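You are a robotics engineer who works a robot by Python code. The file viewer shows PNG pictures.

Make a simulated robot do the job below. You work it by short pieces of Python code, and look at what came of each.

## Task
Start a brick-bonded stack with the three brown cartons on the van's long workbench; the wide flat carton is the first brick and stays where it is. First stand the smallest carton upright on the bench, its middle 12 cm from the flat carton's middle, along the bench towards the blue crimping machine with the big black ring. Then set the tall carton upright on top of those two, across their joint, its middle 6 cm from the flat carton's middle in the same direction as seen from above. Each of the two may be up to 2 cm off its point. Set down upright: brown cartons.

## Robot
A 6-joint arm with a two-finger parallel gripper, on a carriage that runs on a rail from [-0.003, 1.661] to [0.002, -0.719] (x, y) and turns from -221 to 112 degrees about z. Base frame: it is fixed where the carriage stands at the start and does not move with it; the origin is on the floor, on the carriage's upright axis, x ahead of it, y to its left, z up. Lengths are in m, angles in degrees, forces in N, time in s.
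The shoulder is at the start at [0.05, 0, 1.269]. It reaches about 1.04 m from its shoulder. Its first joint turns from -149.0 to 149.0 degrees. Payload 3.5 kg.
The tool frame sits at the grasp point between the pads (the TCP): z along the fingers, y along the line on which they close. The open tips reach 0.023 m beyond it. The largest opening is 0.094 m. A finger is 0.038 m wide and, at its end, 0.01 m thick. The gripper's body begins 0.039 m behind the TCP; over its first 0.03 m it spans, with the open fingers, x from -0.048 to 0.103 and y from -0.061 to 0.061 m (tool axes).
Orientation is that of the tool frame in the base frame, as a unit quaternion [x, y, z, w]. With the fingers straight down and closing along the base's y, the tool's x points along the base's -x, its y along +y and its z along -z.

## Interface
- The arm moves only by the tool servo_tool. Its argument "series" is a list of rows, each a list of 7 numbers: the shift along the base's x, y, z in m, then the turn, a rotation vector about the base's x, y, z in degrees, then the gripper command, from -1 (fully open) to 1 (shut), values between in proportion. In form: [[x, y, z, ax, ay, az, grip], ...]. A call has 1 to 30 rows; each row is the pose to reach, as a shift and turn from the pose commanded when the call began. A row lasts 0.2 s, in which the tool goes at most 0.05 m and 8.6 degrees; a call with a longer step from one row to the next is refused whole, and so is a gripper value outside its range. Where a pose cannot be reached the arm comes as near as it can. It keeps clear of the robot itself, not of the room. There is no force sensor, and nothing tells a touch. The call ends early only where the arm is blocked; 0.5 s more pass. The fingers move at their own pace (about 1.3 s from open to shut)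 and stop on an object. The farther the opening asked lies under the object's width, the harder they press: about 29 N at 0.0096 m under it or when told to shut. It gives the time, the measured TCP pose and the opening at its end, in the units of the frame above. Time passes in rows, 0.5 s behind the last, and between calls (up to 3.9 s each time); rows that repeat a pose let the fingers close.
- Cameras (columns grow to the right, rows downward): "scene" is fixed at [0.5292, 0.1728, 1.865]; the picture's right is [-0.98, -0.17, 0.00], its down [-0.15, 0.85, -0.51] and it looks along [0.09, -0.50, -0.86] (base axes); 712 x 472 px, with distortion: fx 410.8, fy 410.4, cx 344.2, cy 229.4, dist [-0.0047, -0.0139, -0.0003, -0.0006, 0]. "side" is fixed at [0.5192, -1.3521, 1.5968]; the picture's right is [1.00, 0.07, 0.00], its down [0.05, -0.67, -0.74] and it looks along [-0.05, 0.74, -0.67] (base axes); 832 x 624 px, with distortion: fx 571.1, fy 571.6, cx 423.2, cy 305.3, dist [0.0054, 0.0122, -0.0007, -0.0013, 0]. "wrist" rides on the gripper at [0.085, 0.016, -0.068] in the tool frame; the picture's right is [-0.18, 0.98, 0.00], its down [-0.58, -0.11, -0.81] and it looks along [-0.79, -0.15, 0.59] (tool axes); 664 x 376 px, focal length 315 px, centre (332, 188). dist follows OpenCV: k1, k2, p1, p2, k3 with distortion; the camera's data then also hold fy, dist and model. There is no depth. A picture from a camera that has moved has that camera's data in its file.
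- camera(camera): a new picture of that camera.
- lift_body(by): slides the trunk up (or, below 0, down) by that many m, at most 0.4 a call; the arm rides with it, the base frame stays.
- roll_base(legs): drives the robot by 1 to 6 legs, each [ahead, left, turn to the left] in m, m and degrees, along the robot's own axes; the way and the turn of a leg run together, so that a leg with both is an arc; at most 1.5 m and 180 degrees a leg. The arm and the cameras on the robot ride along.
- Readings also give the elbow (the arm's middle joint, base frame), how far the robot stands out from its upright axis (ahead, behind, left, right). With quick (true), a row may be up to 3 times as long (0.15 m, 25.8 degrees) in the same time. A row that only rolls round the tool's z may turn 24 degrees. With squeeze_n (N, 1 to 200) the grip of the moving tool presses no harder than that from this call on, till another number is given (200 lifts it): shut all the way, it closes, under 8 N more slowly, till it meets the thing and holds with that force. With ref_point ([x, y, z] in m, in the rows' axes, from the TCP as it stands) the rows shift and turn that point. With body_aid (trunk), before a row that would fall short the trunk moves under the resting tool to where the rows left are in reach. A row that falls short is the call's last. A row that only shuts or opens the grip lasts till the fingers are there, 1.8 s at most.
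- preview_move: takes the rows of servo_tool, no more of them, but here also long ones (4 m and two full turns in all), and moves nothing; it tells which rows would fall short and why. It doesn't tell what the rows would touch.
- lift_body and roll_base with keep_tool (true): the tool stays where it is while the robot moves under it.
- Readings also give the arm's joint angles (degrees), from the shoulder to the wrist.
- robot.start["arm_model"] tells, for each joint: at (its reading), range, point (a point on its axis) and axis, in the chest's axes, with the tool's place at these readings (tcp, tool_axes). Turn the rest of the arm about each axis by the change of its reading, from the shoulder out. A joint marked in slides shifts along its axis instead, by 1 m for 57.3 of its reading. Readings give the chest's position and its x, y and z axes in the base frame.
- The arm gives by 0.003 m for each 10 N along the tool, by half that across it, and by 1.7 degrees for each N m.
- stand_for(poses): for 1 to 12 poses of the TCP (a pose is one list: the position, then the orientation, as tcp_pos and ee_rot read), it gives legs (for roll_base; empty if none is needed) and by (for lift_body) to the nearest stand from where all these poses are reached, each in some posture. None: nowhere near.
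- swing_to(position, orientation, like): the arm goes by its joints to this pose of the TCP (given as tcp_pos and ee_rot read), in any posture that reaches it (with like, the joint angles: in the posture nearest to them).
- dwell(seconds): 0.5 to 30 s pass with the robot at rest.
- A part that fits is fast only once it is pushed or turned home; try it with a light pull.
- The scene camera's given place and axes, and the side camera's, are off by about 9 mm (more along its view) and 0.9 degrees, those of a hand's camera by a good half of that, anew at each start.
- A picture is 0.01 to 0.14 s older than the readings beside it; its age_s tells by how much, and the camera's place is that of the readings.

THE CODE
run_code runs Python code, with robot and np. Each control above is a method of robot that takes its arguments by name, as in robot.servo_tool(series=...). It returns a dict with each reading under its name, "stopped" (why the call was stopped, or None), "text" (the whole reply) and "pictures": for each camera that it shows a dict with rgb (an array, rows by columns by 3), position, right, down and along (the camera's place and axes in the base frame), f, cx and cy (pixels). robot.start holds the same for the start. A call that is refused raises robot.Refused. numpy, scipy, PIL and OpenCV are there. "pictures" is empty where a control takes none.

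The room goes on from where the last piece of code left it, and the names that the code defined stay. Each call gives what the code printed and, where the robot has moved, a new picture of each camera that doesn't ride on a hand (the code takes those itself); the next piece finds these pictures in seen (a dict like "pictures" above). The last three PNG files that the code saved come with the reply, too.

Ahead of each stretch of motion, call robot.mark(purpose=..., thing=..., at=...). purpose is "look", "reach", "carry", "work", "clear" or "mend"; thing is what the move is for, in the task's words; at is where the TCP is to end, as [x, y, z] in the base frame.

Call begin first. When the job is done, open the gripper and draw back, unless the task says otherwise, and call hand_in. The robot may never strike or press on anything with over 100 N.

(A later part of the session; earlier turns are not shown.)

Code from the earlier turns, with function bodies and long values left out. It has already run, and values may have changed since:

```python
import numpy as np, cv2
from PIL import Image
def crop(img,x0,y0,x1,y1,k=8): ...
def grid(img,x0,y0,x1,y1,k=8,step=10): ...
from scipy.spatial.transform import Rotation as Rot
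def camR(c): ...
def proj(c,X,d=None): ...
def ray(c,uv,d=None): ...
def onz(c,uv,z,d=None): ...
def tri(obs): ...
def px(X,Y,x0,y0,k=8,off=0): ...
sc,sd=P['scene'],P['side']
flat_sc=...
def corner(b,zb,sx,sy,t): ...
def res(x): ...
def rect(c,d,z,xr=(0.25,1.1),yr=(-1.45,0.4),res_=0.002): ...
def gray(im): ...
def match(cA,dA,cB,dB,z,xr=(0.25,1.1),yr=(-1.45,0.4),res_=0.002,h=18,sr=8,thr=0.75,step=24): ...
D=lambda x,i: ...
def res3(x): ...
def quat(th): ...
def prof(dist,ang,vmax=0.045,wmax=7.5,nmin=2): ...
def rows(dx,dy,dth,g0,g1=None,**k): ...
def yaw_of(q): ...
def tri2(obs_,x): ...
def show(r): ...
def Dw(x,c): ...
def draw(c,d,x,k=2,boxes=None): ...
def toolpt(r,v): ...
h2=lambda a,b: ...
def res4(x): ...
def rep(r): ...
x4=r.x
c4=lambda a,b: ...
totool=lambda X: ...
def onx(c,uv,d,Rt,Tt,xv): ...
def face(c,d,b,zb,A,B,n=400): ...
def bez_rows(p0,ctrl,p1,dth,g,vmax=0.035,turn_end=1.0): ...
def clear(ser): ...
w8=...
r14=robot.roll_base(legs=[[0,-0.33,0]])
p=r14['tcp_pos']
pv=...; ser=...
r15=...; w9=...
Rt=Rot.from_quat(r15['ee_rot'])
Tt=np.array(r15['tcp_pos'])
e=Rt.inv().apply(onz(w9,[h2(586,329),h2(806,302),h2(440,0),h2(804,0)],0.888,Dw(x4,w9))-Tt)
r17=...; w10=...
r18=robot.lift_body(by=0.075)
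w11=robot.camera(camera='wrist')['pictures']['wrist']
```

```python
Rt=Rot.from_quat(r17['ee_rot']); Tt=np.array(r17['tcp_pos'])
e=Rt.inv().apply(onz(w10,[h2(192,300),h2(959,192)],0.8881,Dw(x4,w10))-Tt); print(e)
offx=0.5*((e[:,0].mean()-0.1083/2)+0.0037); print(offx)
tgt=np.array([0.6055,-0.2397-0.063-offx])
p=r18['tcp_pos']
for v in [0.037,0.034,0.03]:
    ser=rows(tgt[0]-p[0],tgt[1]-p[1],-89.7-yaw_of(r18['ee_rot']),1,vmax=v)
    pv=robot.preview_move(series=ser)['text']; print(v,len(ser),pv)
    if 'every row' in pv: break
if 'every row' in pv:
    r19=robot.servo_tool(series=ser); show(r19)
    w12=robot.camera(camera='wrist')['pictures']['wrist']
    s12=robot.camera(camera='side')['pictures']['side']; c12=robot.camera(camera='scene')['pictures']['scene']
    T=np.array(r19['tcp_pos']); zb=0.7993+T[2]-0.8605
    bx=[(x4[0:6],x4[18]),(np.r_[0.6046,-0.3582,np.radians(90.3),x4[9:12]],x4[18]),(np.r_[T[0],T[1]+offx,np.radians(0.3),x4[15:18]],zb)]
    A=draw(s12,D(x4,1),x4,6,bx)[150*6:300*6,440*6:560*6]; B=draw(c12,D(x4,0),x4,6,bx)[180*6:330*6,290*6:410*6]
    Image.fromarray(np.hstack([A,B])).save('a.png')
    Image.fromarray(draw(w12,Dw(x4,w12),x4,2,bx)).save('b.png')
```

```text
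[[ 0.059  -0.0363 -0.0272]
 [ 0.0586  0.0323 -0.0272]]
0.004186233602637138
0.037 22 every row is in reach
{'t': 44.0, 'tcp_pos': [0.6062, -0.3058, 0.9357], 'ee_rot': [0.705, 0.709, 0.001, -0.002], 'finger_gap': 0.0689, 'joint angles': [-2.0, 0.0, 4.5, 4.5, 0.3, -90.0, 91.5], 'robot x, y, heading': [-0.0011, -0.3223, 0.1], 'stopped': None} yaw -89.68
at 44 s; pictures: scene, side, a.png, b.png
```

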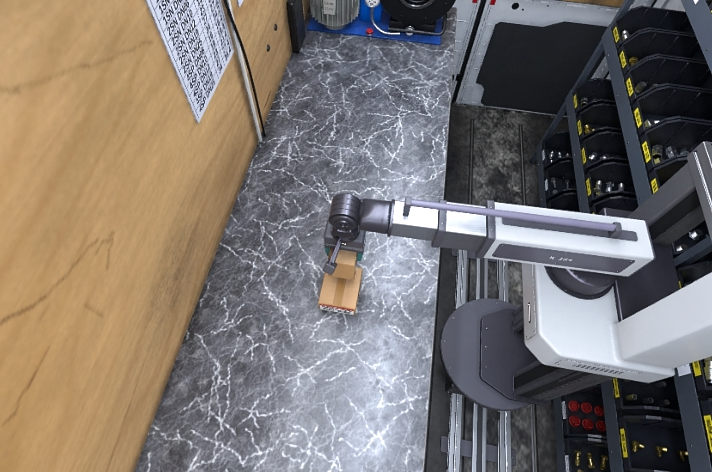

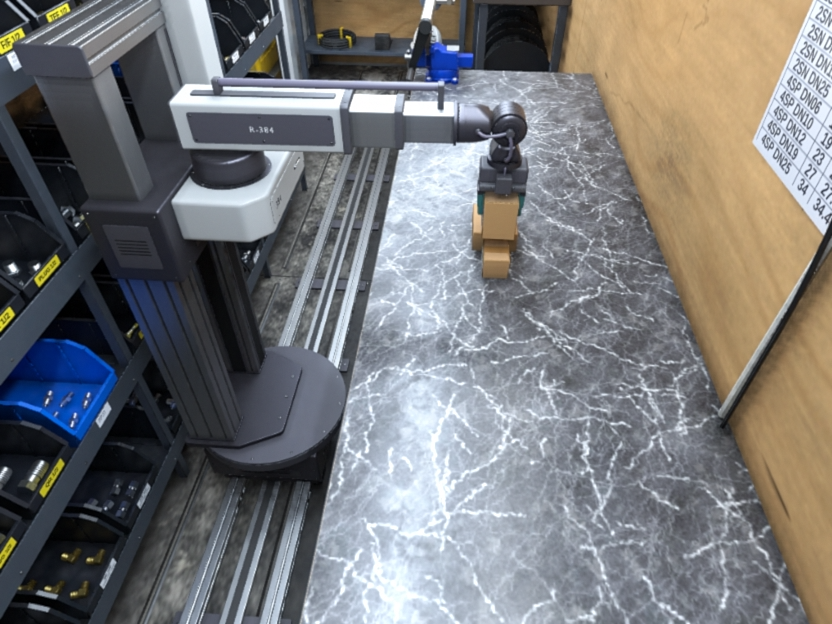

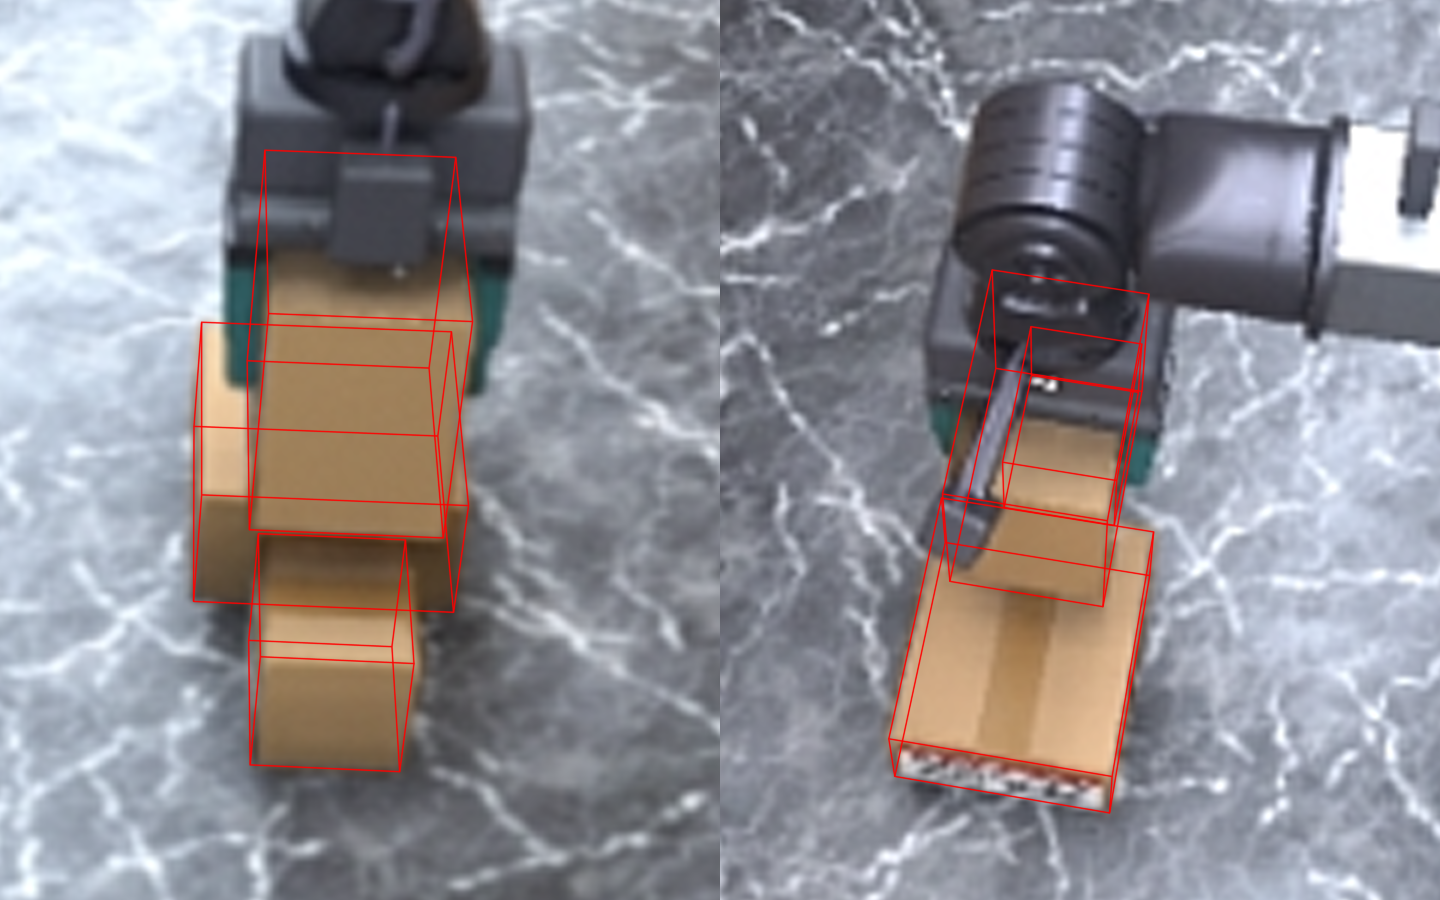

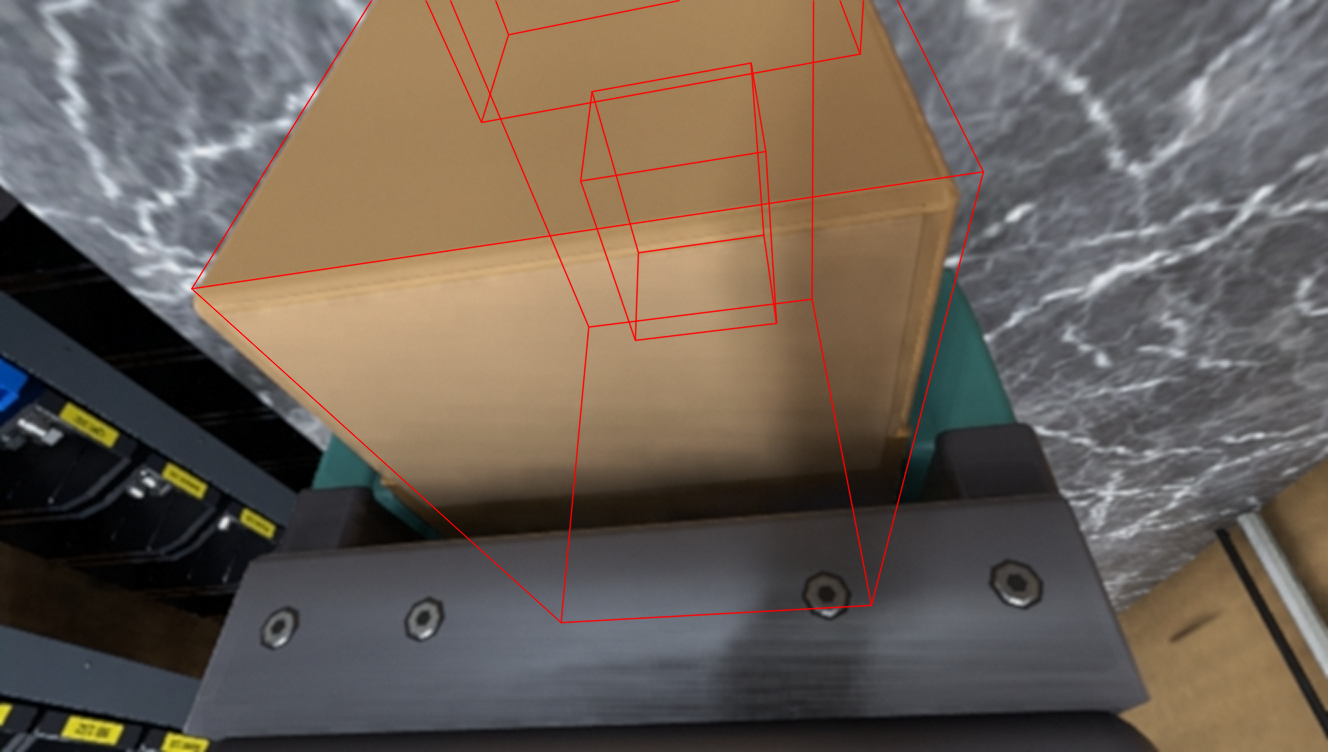

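```python
k='trunk travel left (down, up)'
print(r17[k],r19[k])
by=0.0490-(r17[k][1]-r19[k][1]); print(by, 0.9095-r19['tcp_pos'][2])
by=round(0.5*(by+0.9095-r19['tcp_pos'][2])-0.0005,4); print(by)
r20=robot.lift_body(by=by); show(r20); print(r20[k])
w13=robot.camera(camera='wrist')['pictures']['wrist']
s13=robot.camera(camera='side')['pictures']['side']; c13=robot.camera(camera='scene')['pictures']['scene']
Image.fromarray(np.hstack([crop(s13['rgb'],450,180,550,290,8),crop(c13['rgb'],295,215,395,325,8)])).save('a.png')
Image.fromarray(np.vstack([cv2.resize(w['rgb'],None,fx=2,fy=2,interpolation=cv2.INTER_CUBIC) for w in (w12,w13)])).save('b.png')
```

```text
[-0.557, 0.413] [-0.632, 0.338]
-0.025999999999999954 -0.0262
-0.0266
{'t': 44.8, 'tcp_pos': [0.6058, -0.3058, 0.9107], 'ee_rot': [0.705, 0.709, 0.003, -0.002], 'finger_gap': 0.0688, 'joint angles': [-2.0, 0.0, 4.5, 4.5, 0.4, -90.0, 91.5], 'robot x, y, heading': [-0.0011, -0.3222, 0.1], 'stopped': None} yaw -89.68
[-0.606, 0.364]
at 45 s; pictures: scene, side, a.png, b.png
```

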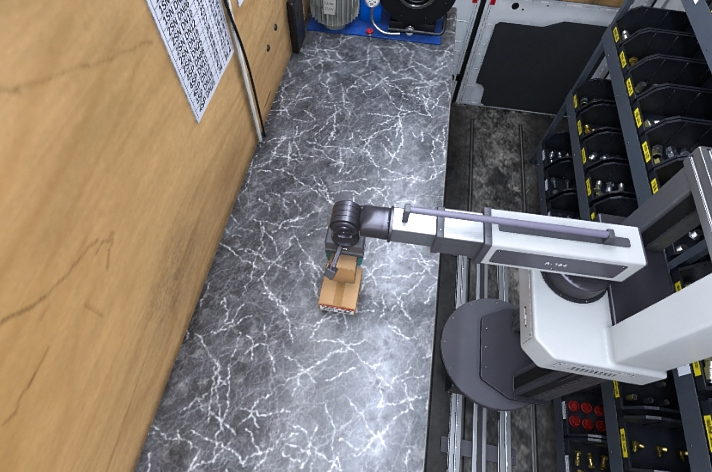

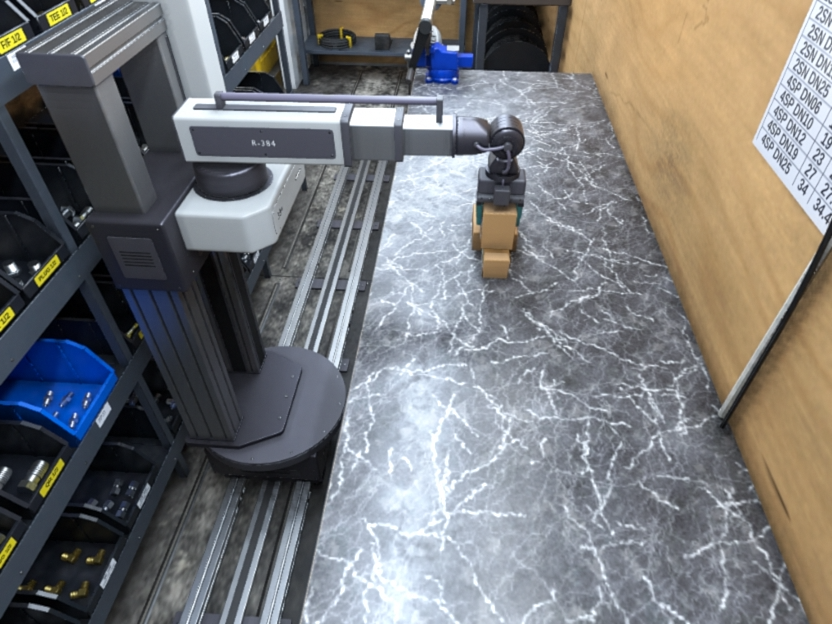

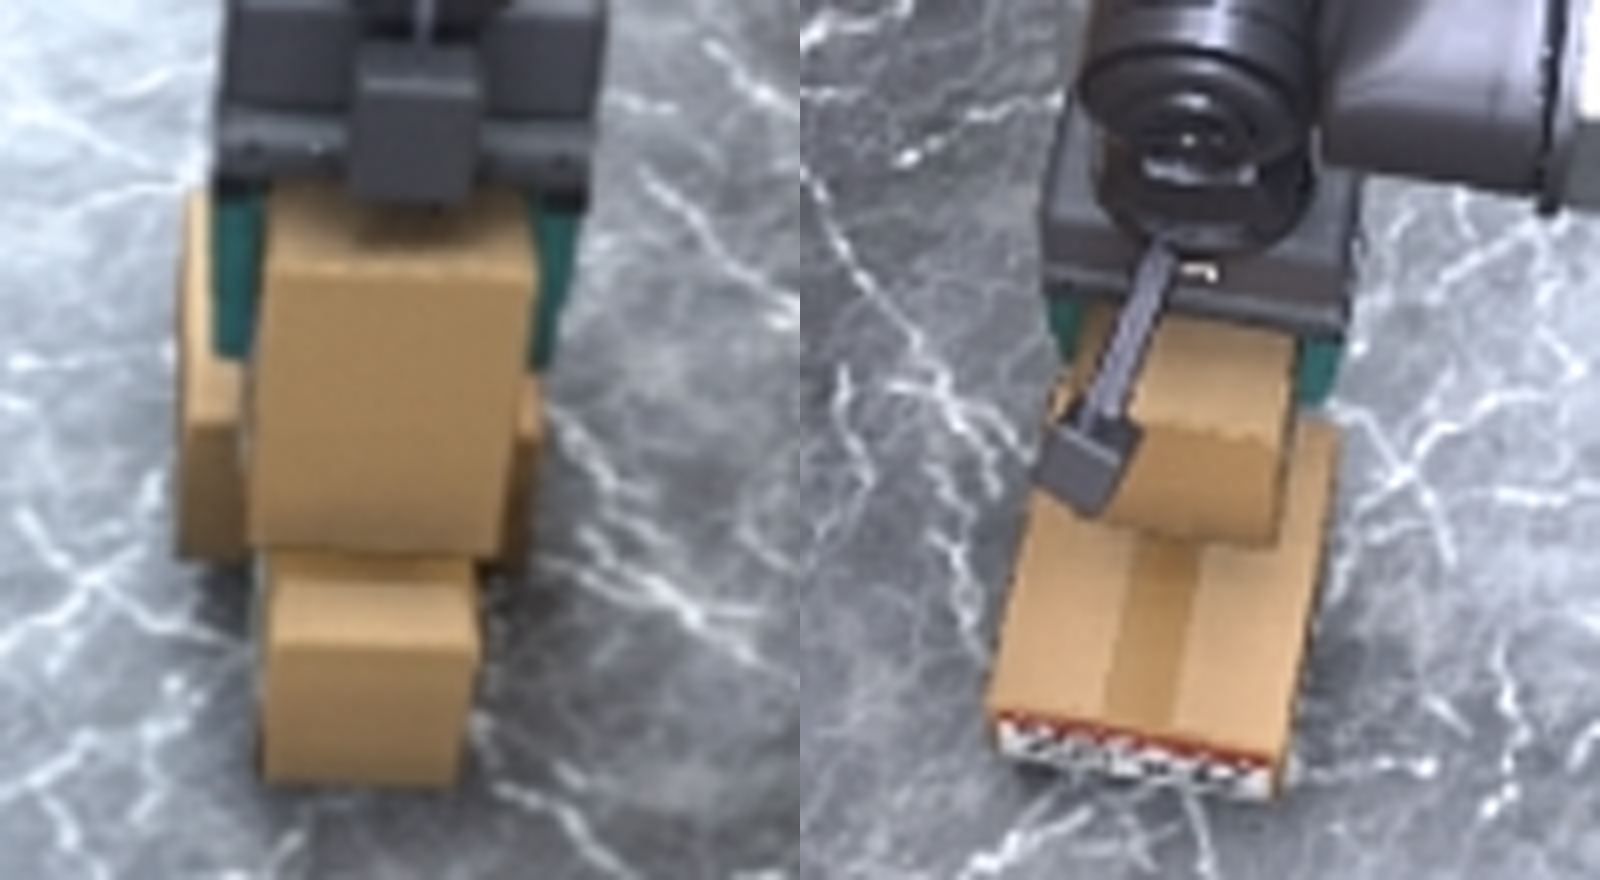

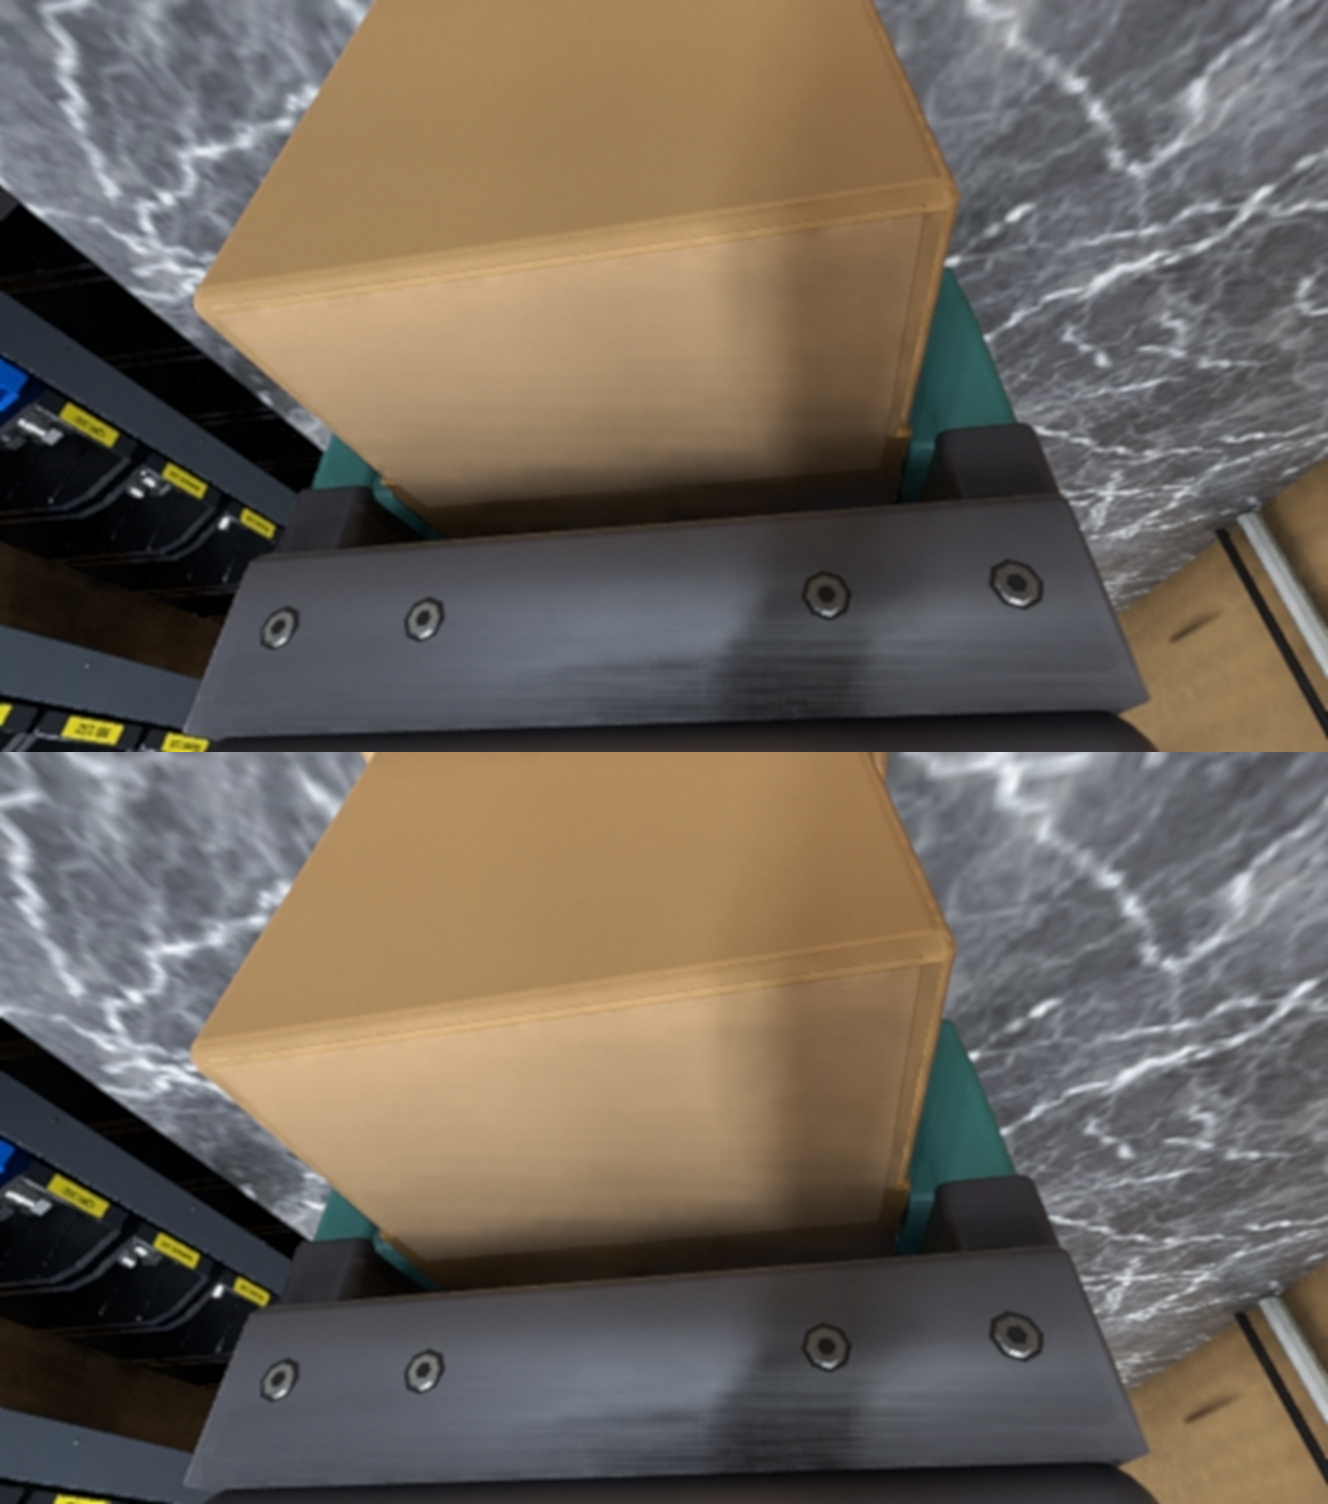

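```python
robot.mark(purpose='clear',thing='tall carton',at=[0.606,-0.306,1.08])
r21=robot.servo_tool(series=[[0,0,0,0,0,0,-1]]); show(r21)
if r21['finger_gap']>0.088:
    r22=robot.lift_body(by=0.17); show(r22)
w14=robot.camera(camera='wrist')['pictures']['wrist']
s14=robot.camera(camera='side')['pictures']['side']; c14=robot.camera(camera='scene')['pictures']['scene']
Image.fromarray(np.hstack([grid(s14['rgb'],450,170,550,290,8),grid(c14['rgb'],295,205,395,325,8)])).save('a.png')
bx=[(x4[0:6],x4[18]),(np.r_[x4[0],x4[1]-0.12,np.radians(90),x4[9:12]],x4[18]),(np.r_[x4[0],x4[1]-0.06,0,x4[15:18]],x4[18]+0.0492)]
A=draw(s14,D(x4,1),x4,8,bx)[170*8:290*8,450*8:550*8]; B=draw(c14,D(x4,0),x4,8,bx)[205*8:325*8,295*8:395*8]
Image.fromarray(np.hstack([A,B])).save('b.png')
Image.fromarray(draw(w14,Dw(x4,w14),x4,2,bx)).save('c.png')
```

```text
{'t': 45.9, 'tcp_pos': [0.6061, -0.3071, 0.9065], 'ee_rot': [0.705, 0.709, 0.002, -0.003], 'finger_gap': 0.0935, 'joint angles': [-2.0, 0.0, 4.5, 4.5, 0.4, -90.0, 91.5], 'robot x, y, heading': [-0.0011, -0.3223, 0.1], 'stopped': None} yaw -89.68
{'t': 48.2, 'tcp_pos': [0.6074, -0.3071, 1.0799], 'ee_rot': [0.705, 0.709, 0.002, -0.003], 'finger_gap': 0.0935, 'joint angles': [-2.0, 0.0, 4.5, 4.5, 0.4, -90.0, 91.5], 'robot x, y, heading': [-0.0011, -0.3223, 0.1], 'stopped': None} yaw -89.68
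at 48 s; pictures: scene, side, a.png, b.png, c.png
```

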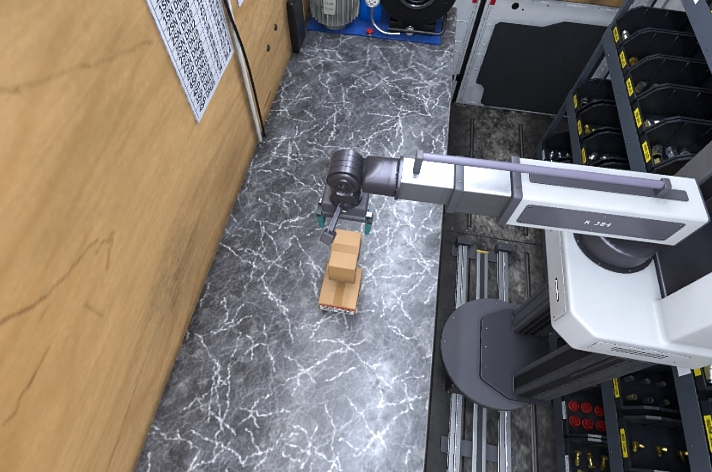

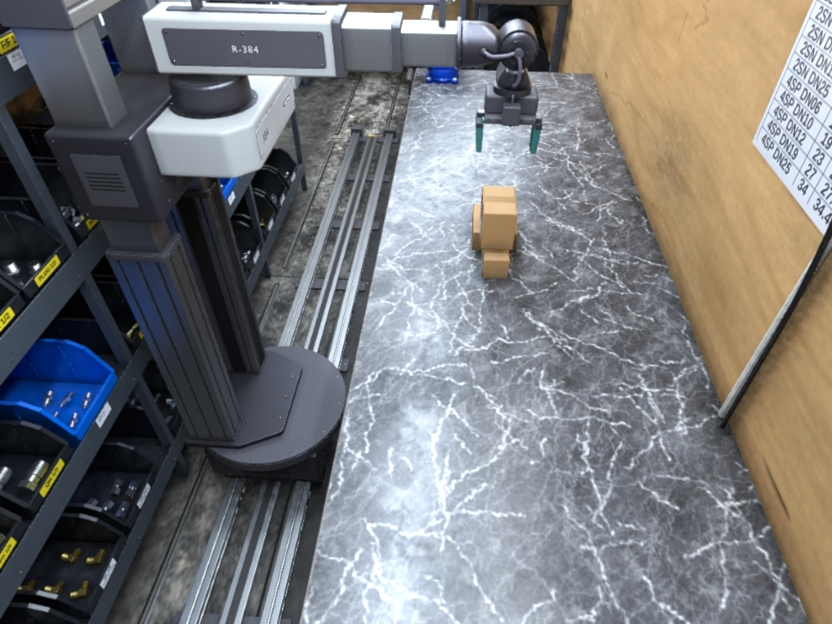

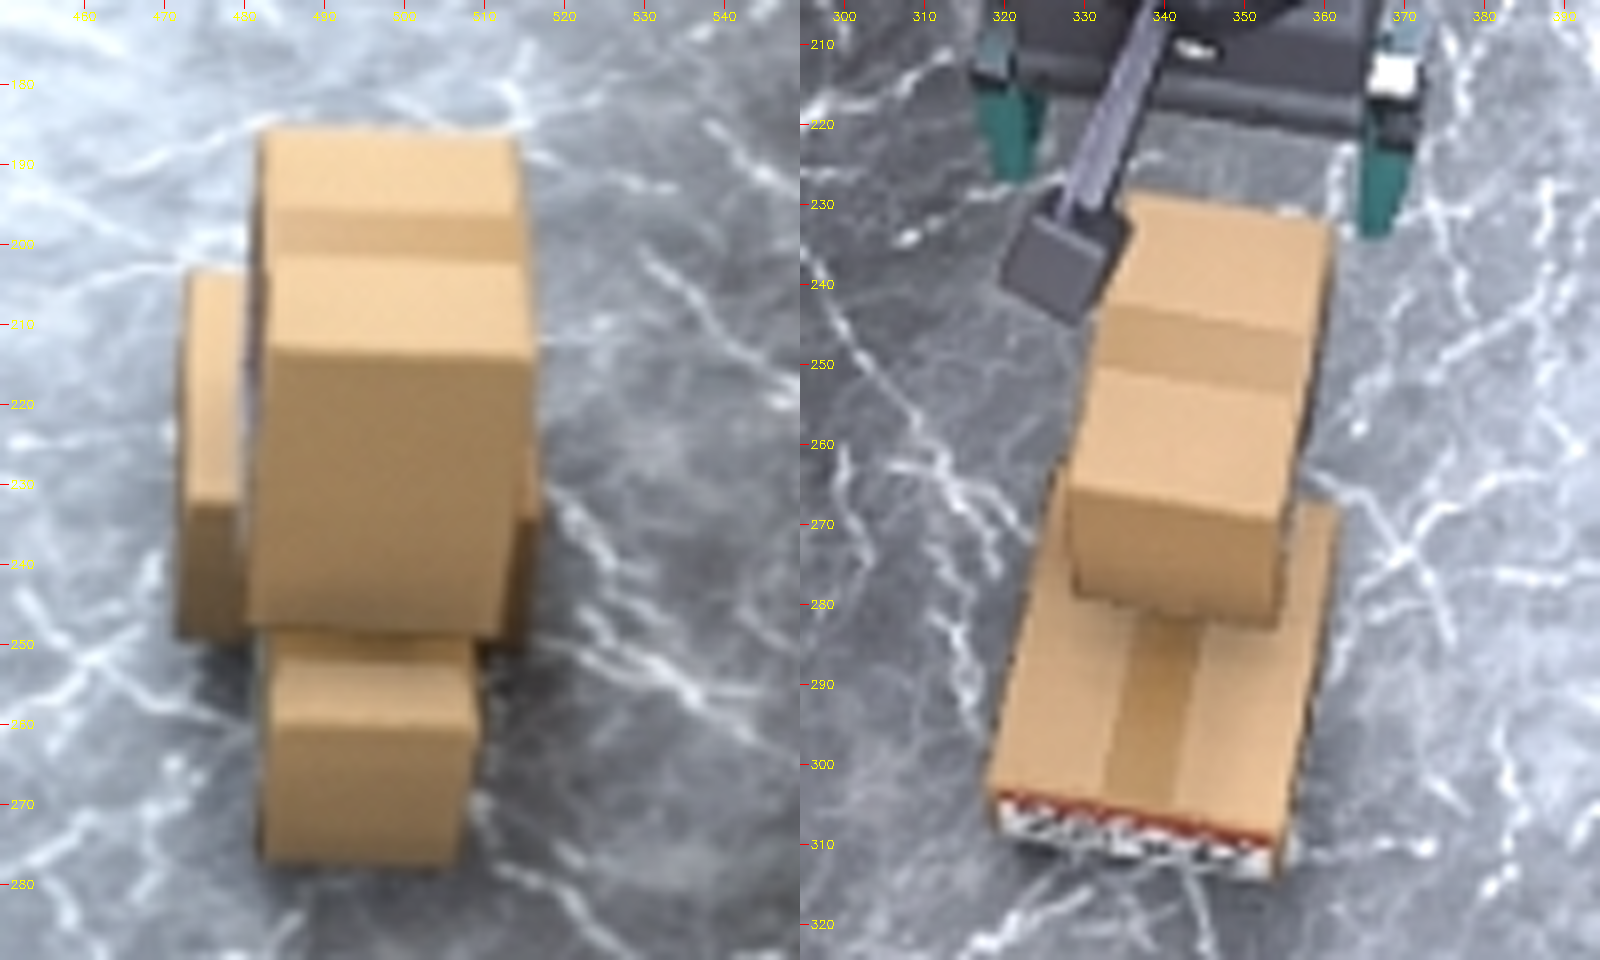

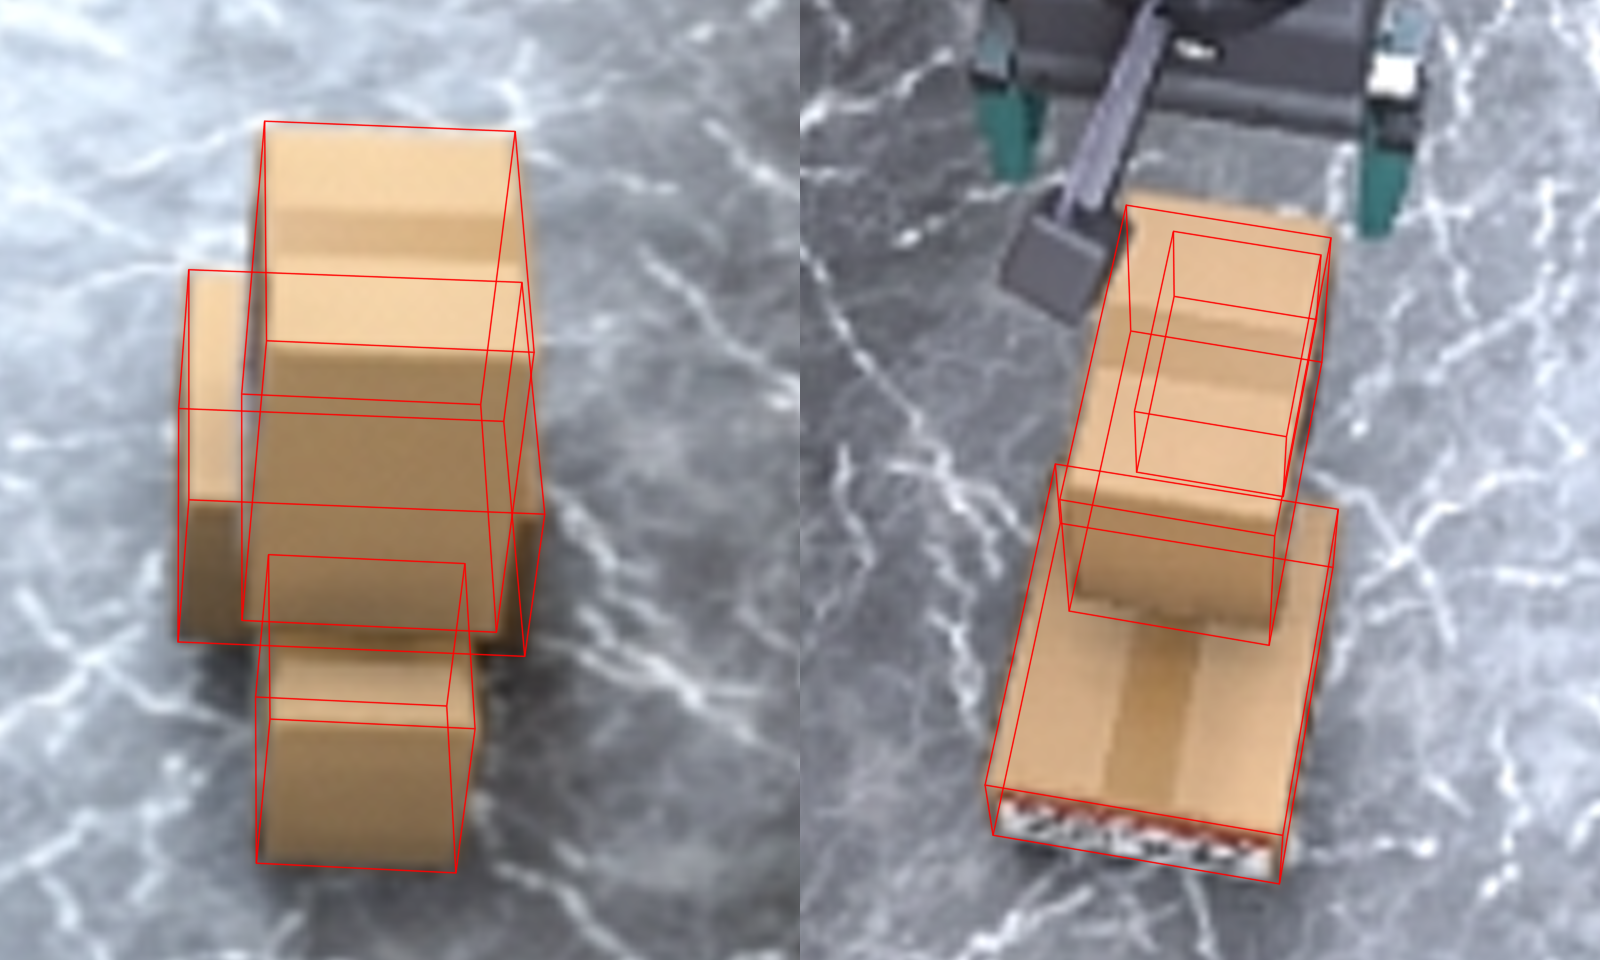

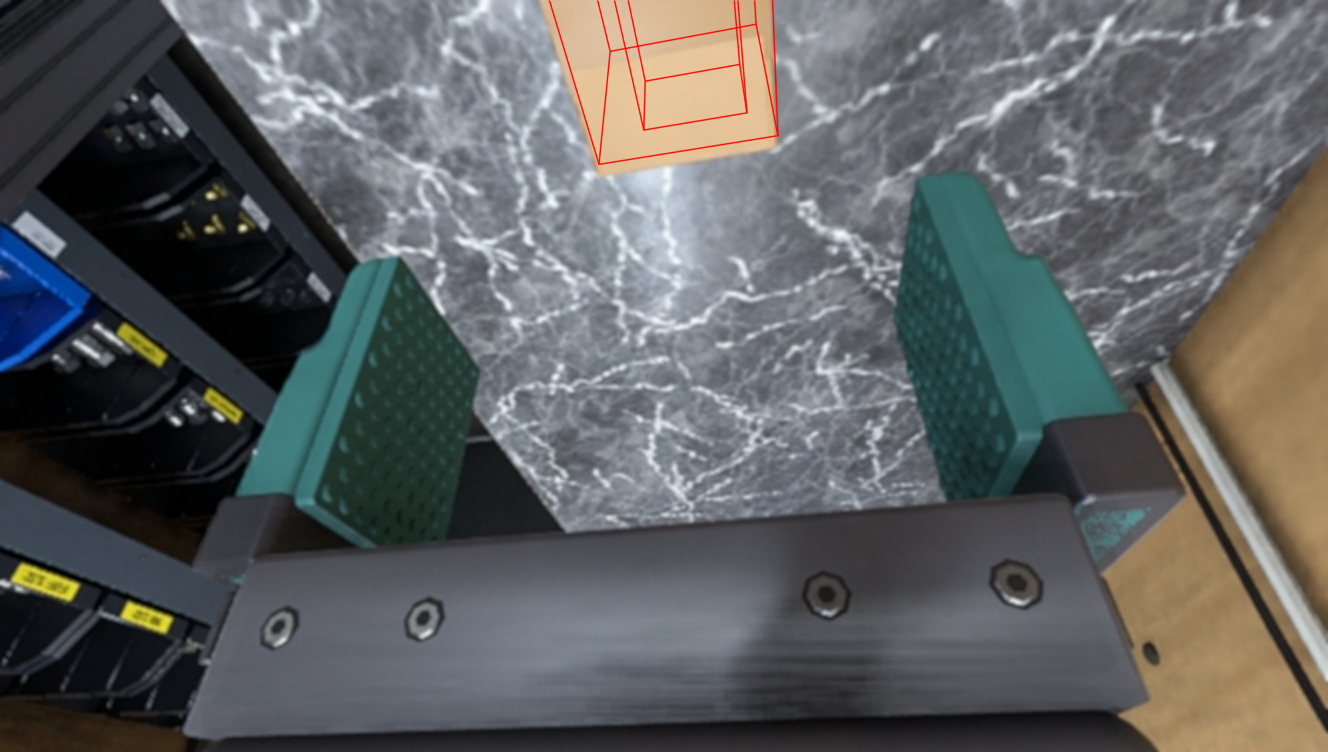

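```python
S=lambda a,b:px(a,b,450,170); C=lambda a,b:px(a,b,295,205,8,800)
pts=np.array([tri2([(0,C(*a)),(1,S(*b))],x4)[0] for a,b in [((1128,190),(535,360)),((1333,223),(268,347)),((1278,520),(263,128)),((1064,482),(515,137))]])
print(pts); print('tall middle from flat middle',pts.mean(0)[:2]-x4[:2])
e=onz(s14,[S(264,864),S(458,870)],x4[18],D(x4,1)); print('small middle from flat middle',e[:,0].mean()-x4[0],e[:,1].mean()+0.0733/2-x4[1])
print('flat corners now',onz(c14,[C(987,785),C(1282,835)],x4[18]+x4[5],D(x4,0)),'at start',onz(sc,[flat_sc['++t'],flat_sc['-+t']],x4[18]+x4[5],D(x4,0)))
```

```text
[[ 0.6397 -0.359   0.9384]
 [ 0.5716 -0.3588  0.9387]
 [ 0.571  -0.2507  0.9382]
 [ 0.6393 -0.2511  0.9389]]
tall middle from flat middle [-0.0001 -0.0652]
small middle from flat middle 0.0013348346293261537 -0.11944888435161363
flat corners now [[ 0.6538 -0.1805  0.8486]
 [ 0.556  -0.1812  0.8486]] at start [[ 0.6538 -0.1805  0.8486]
 [ 0.556  -0.1812  0.8486]]
at 48 s; pictures: none, as the robot has not moved
```

Request:
hand_in()

```text
Handed in.
```

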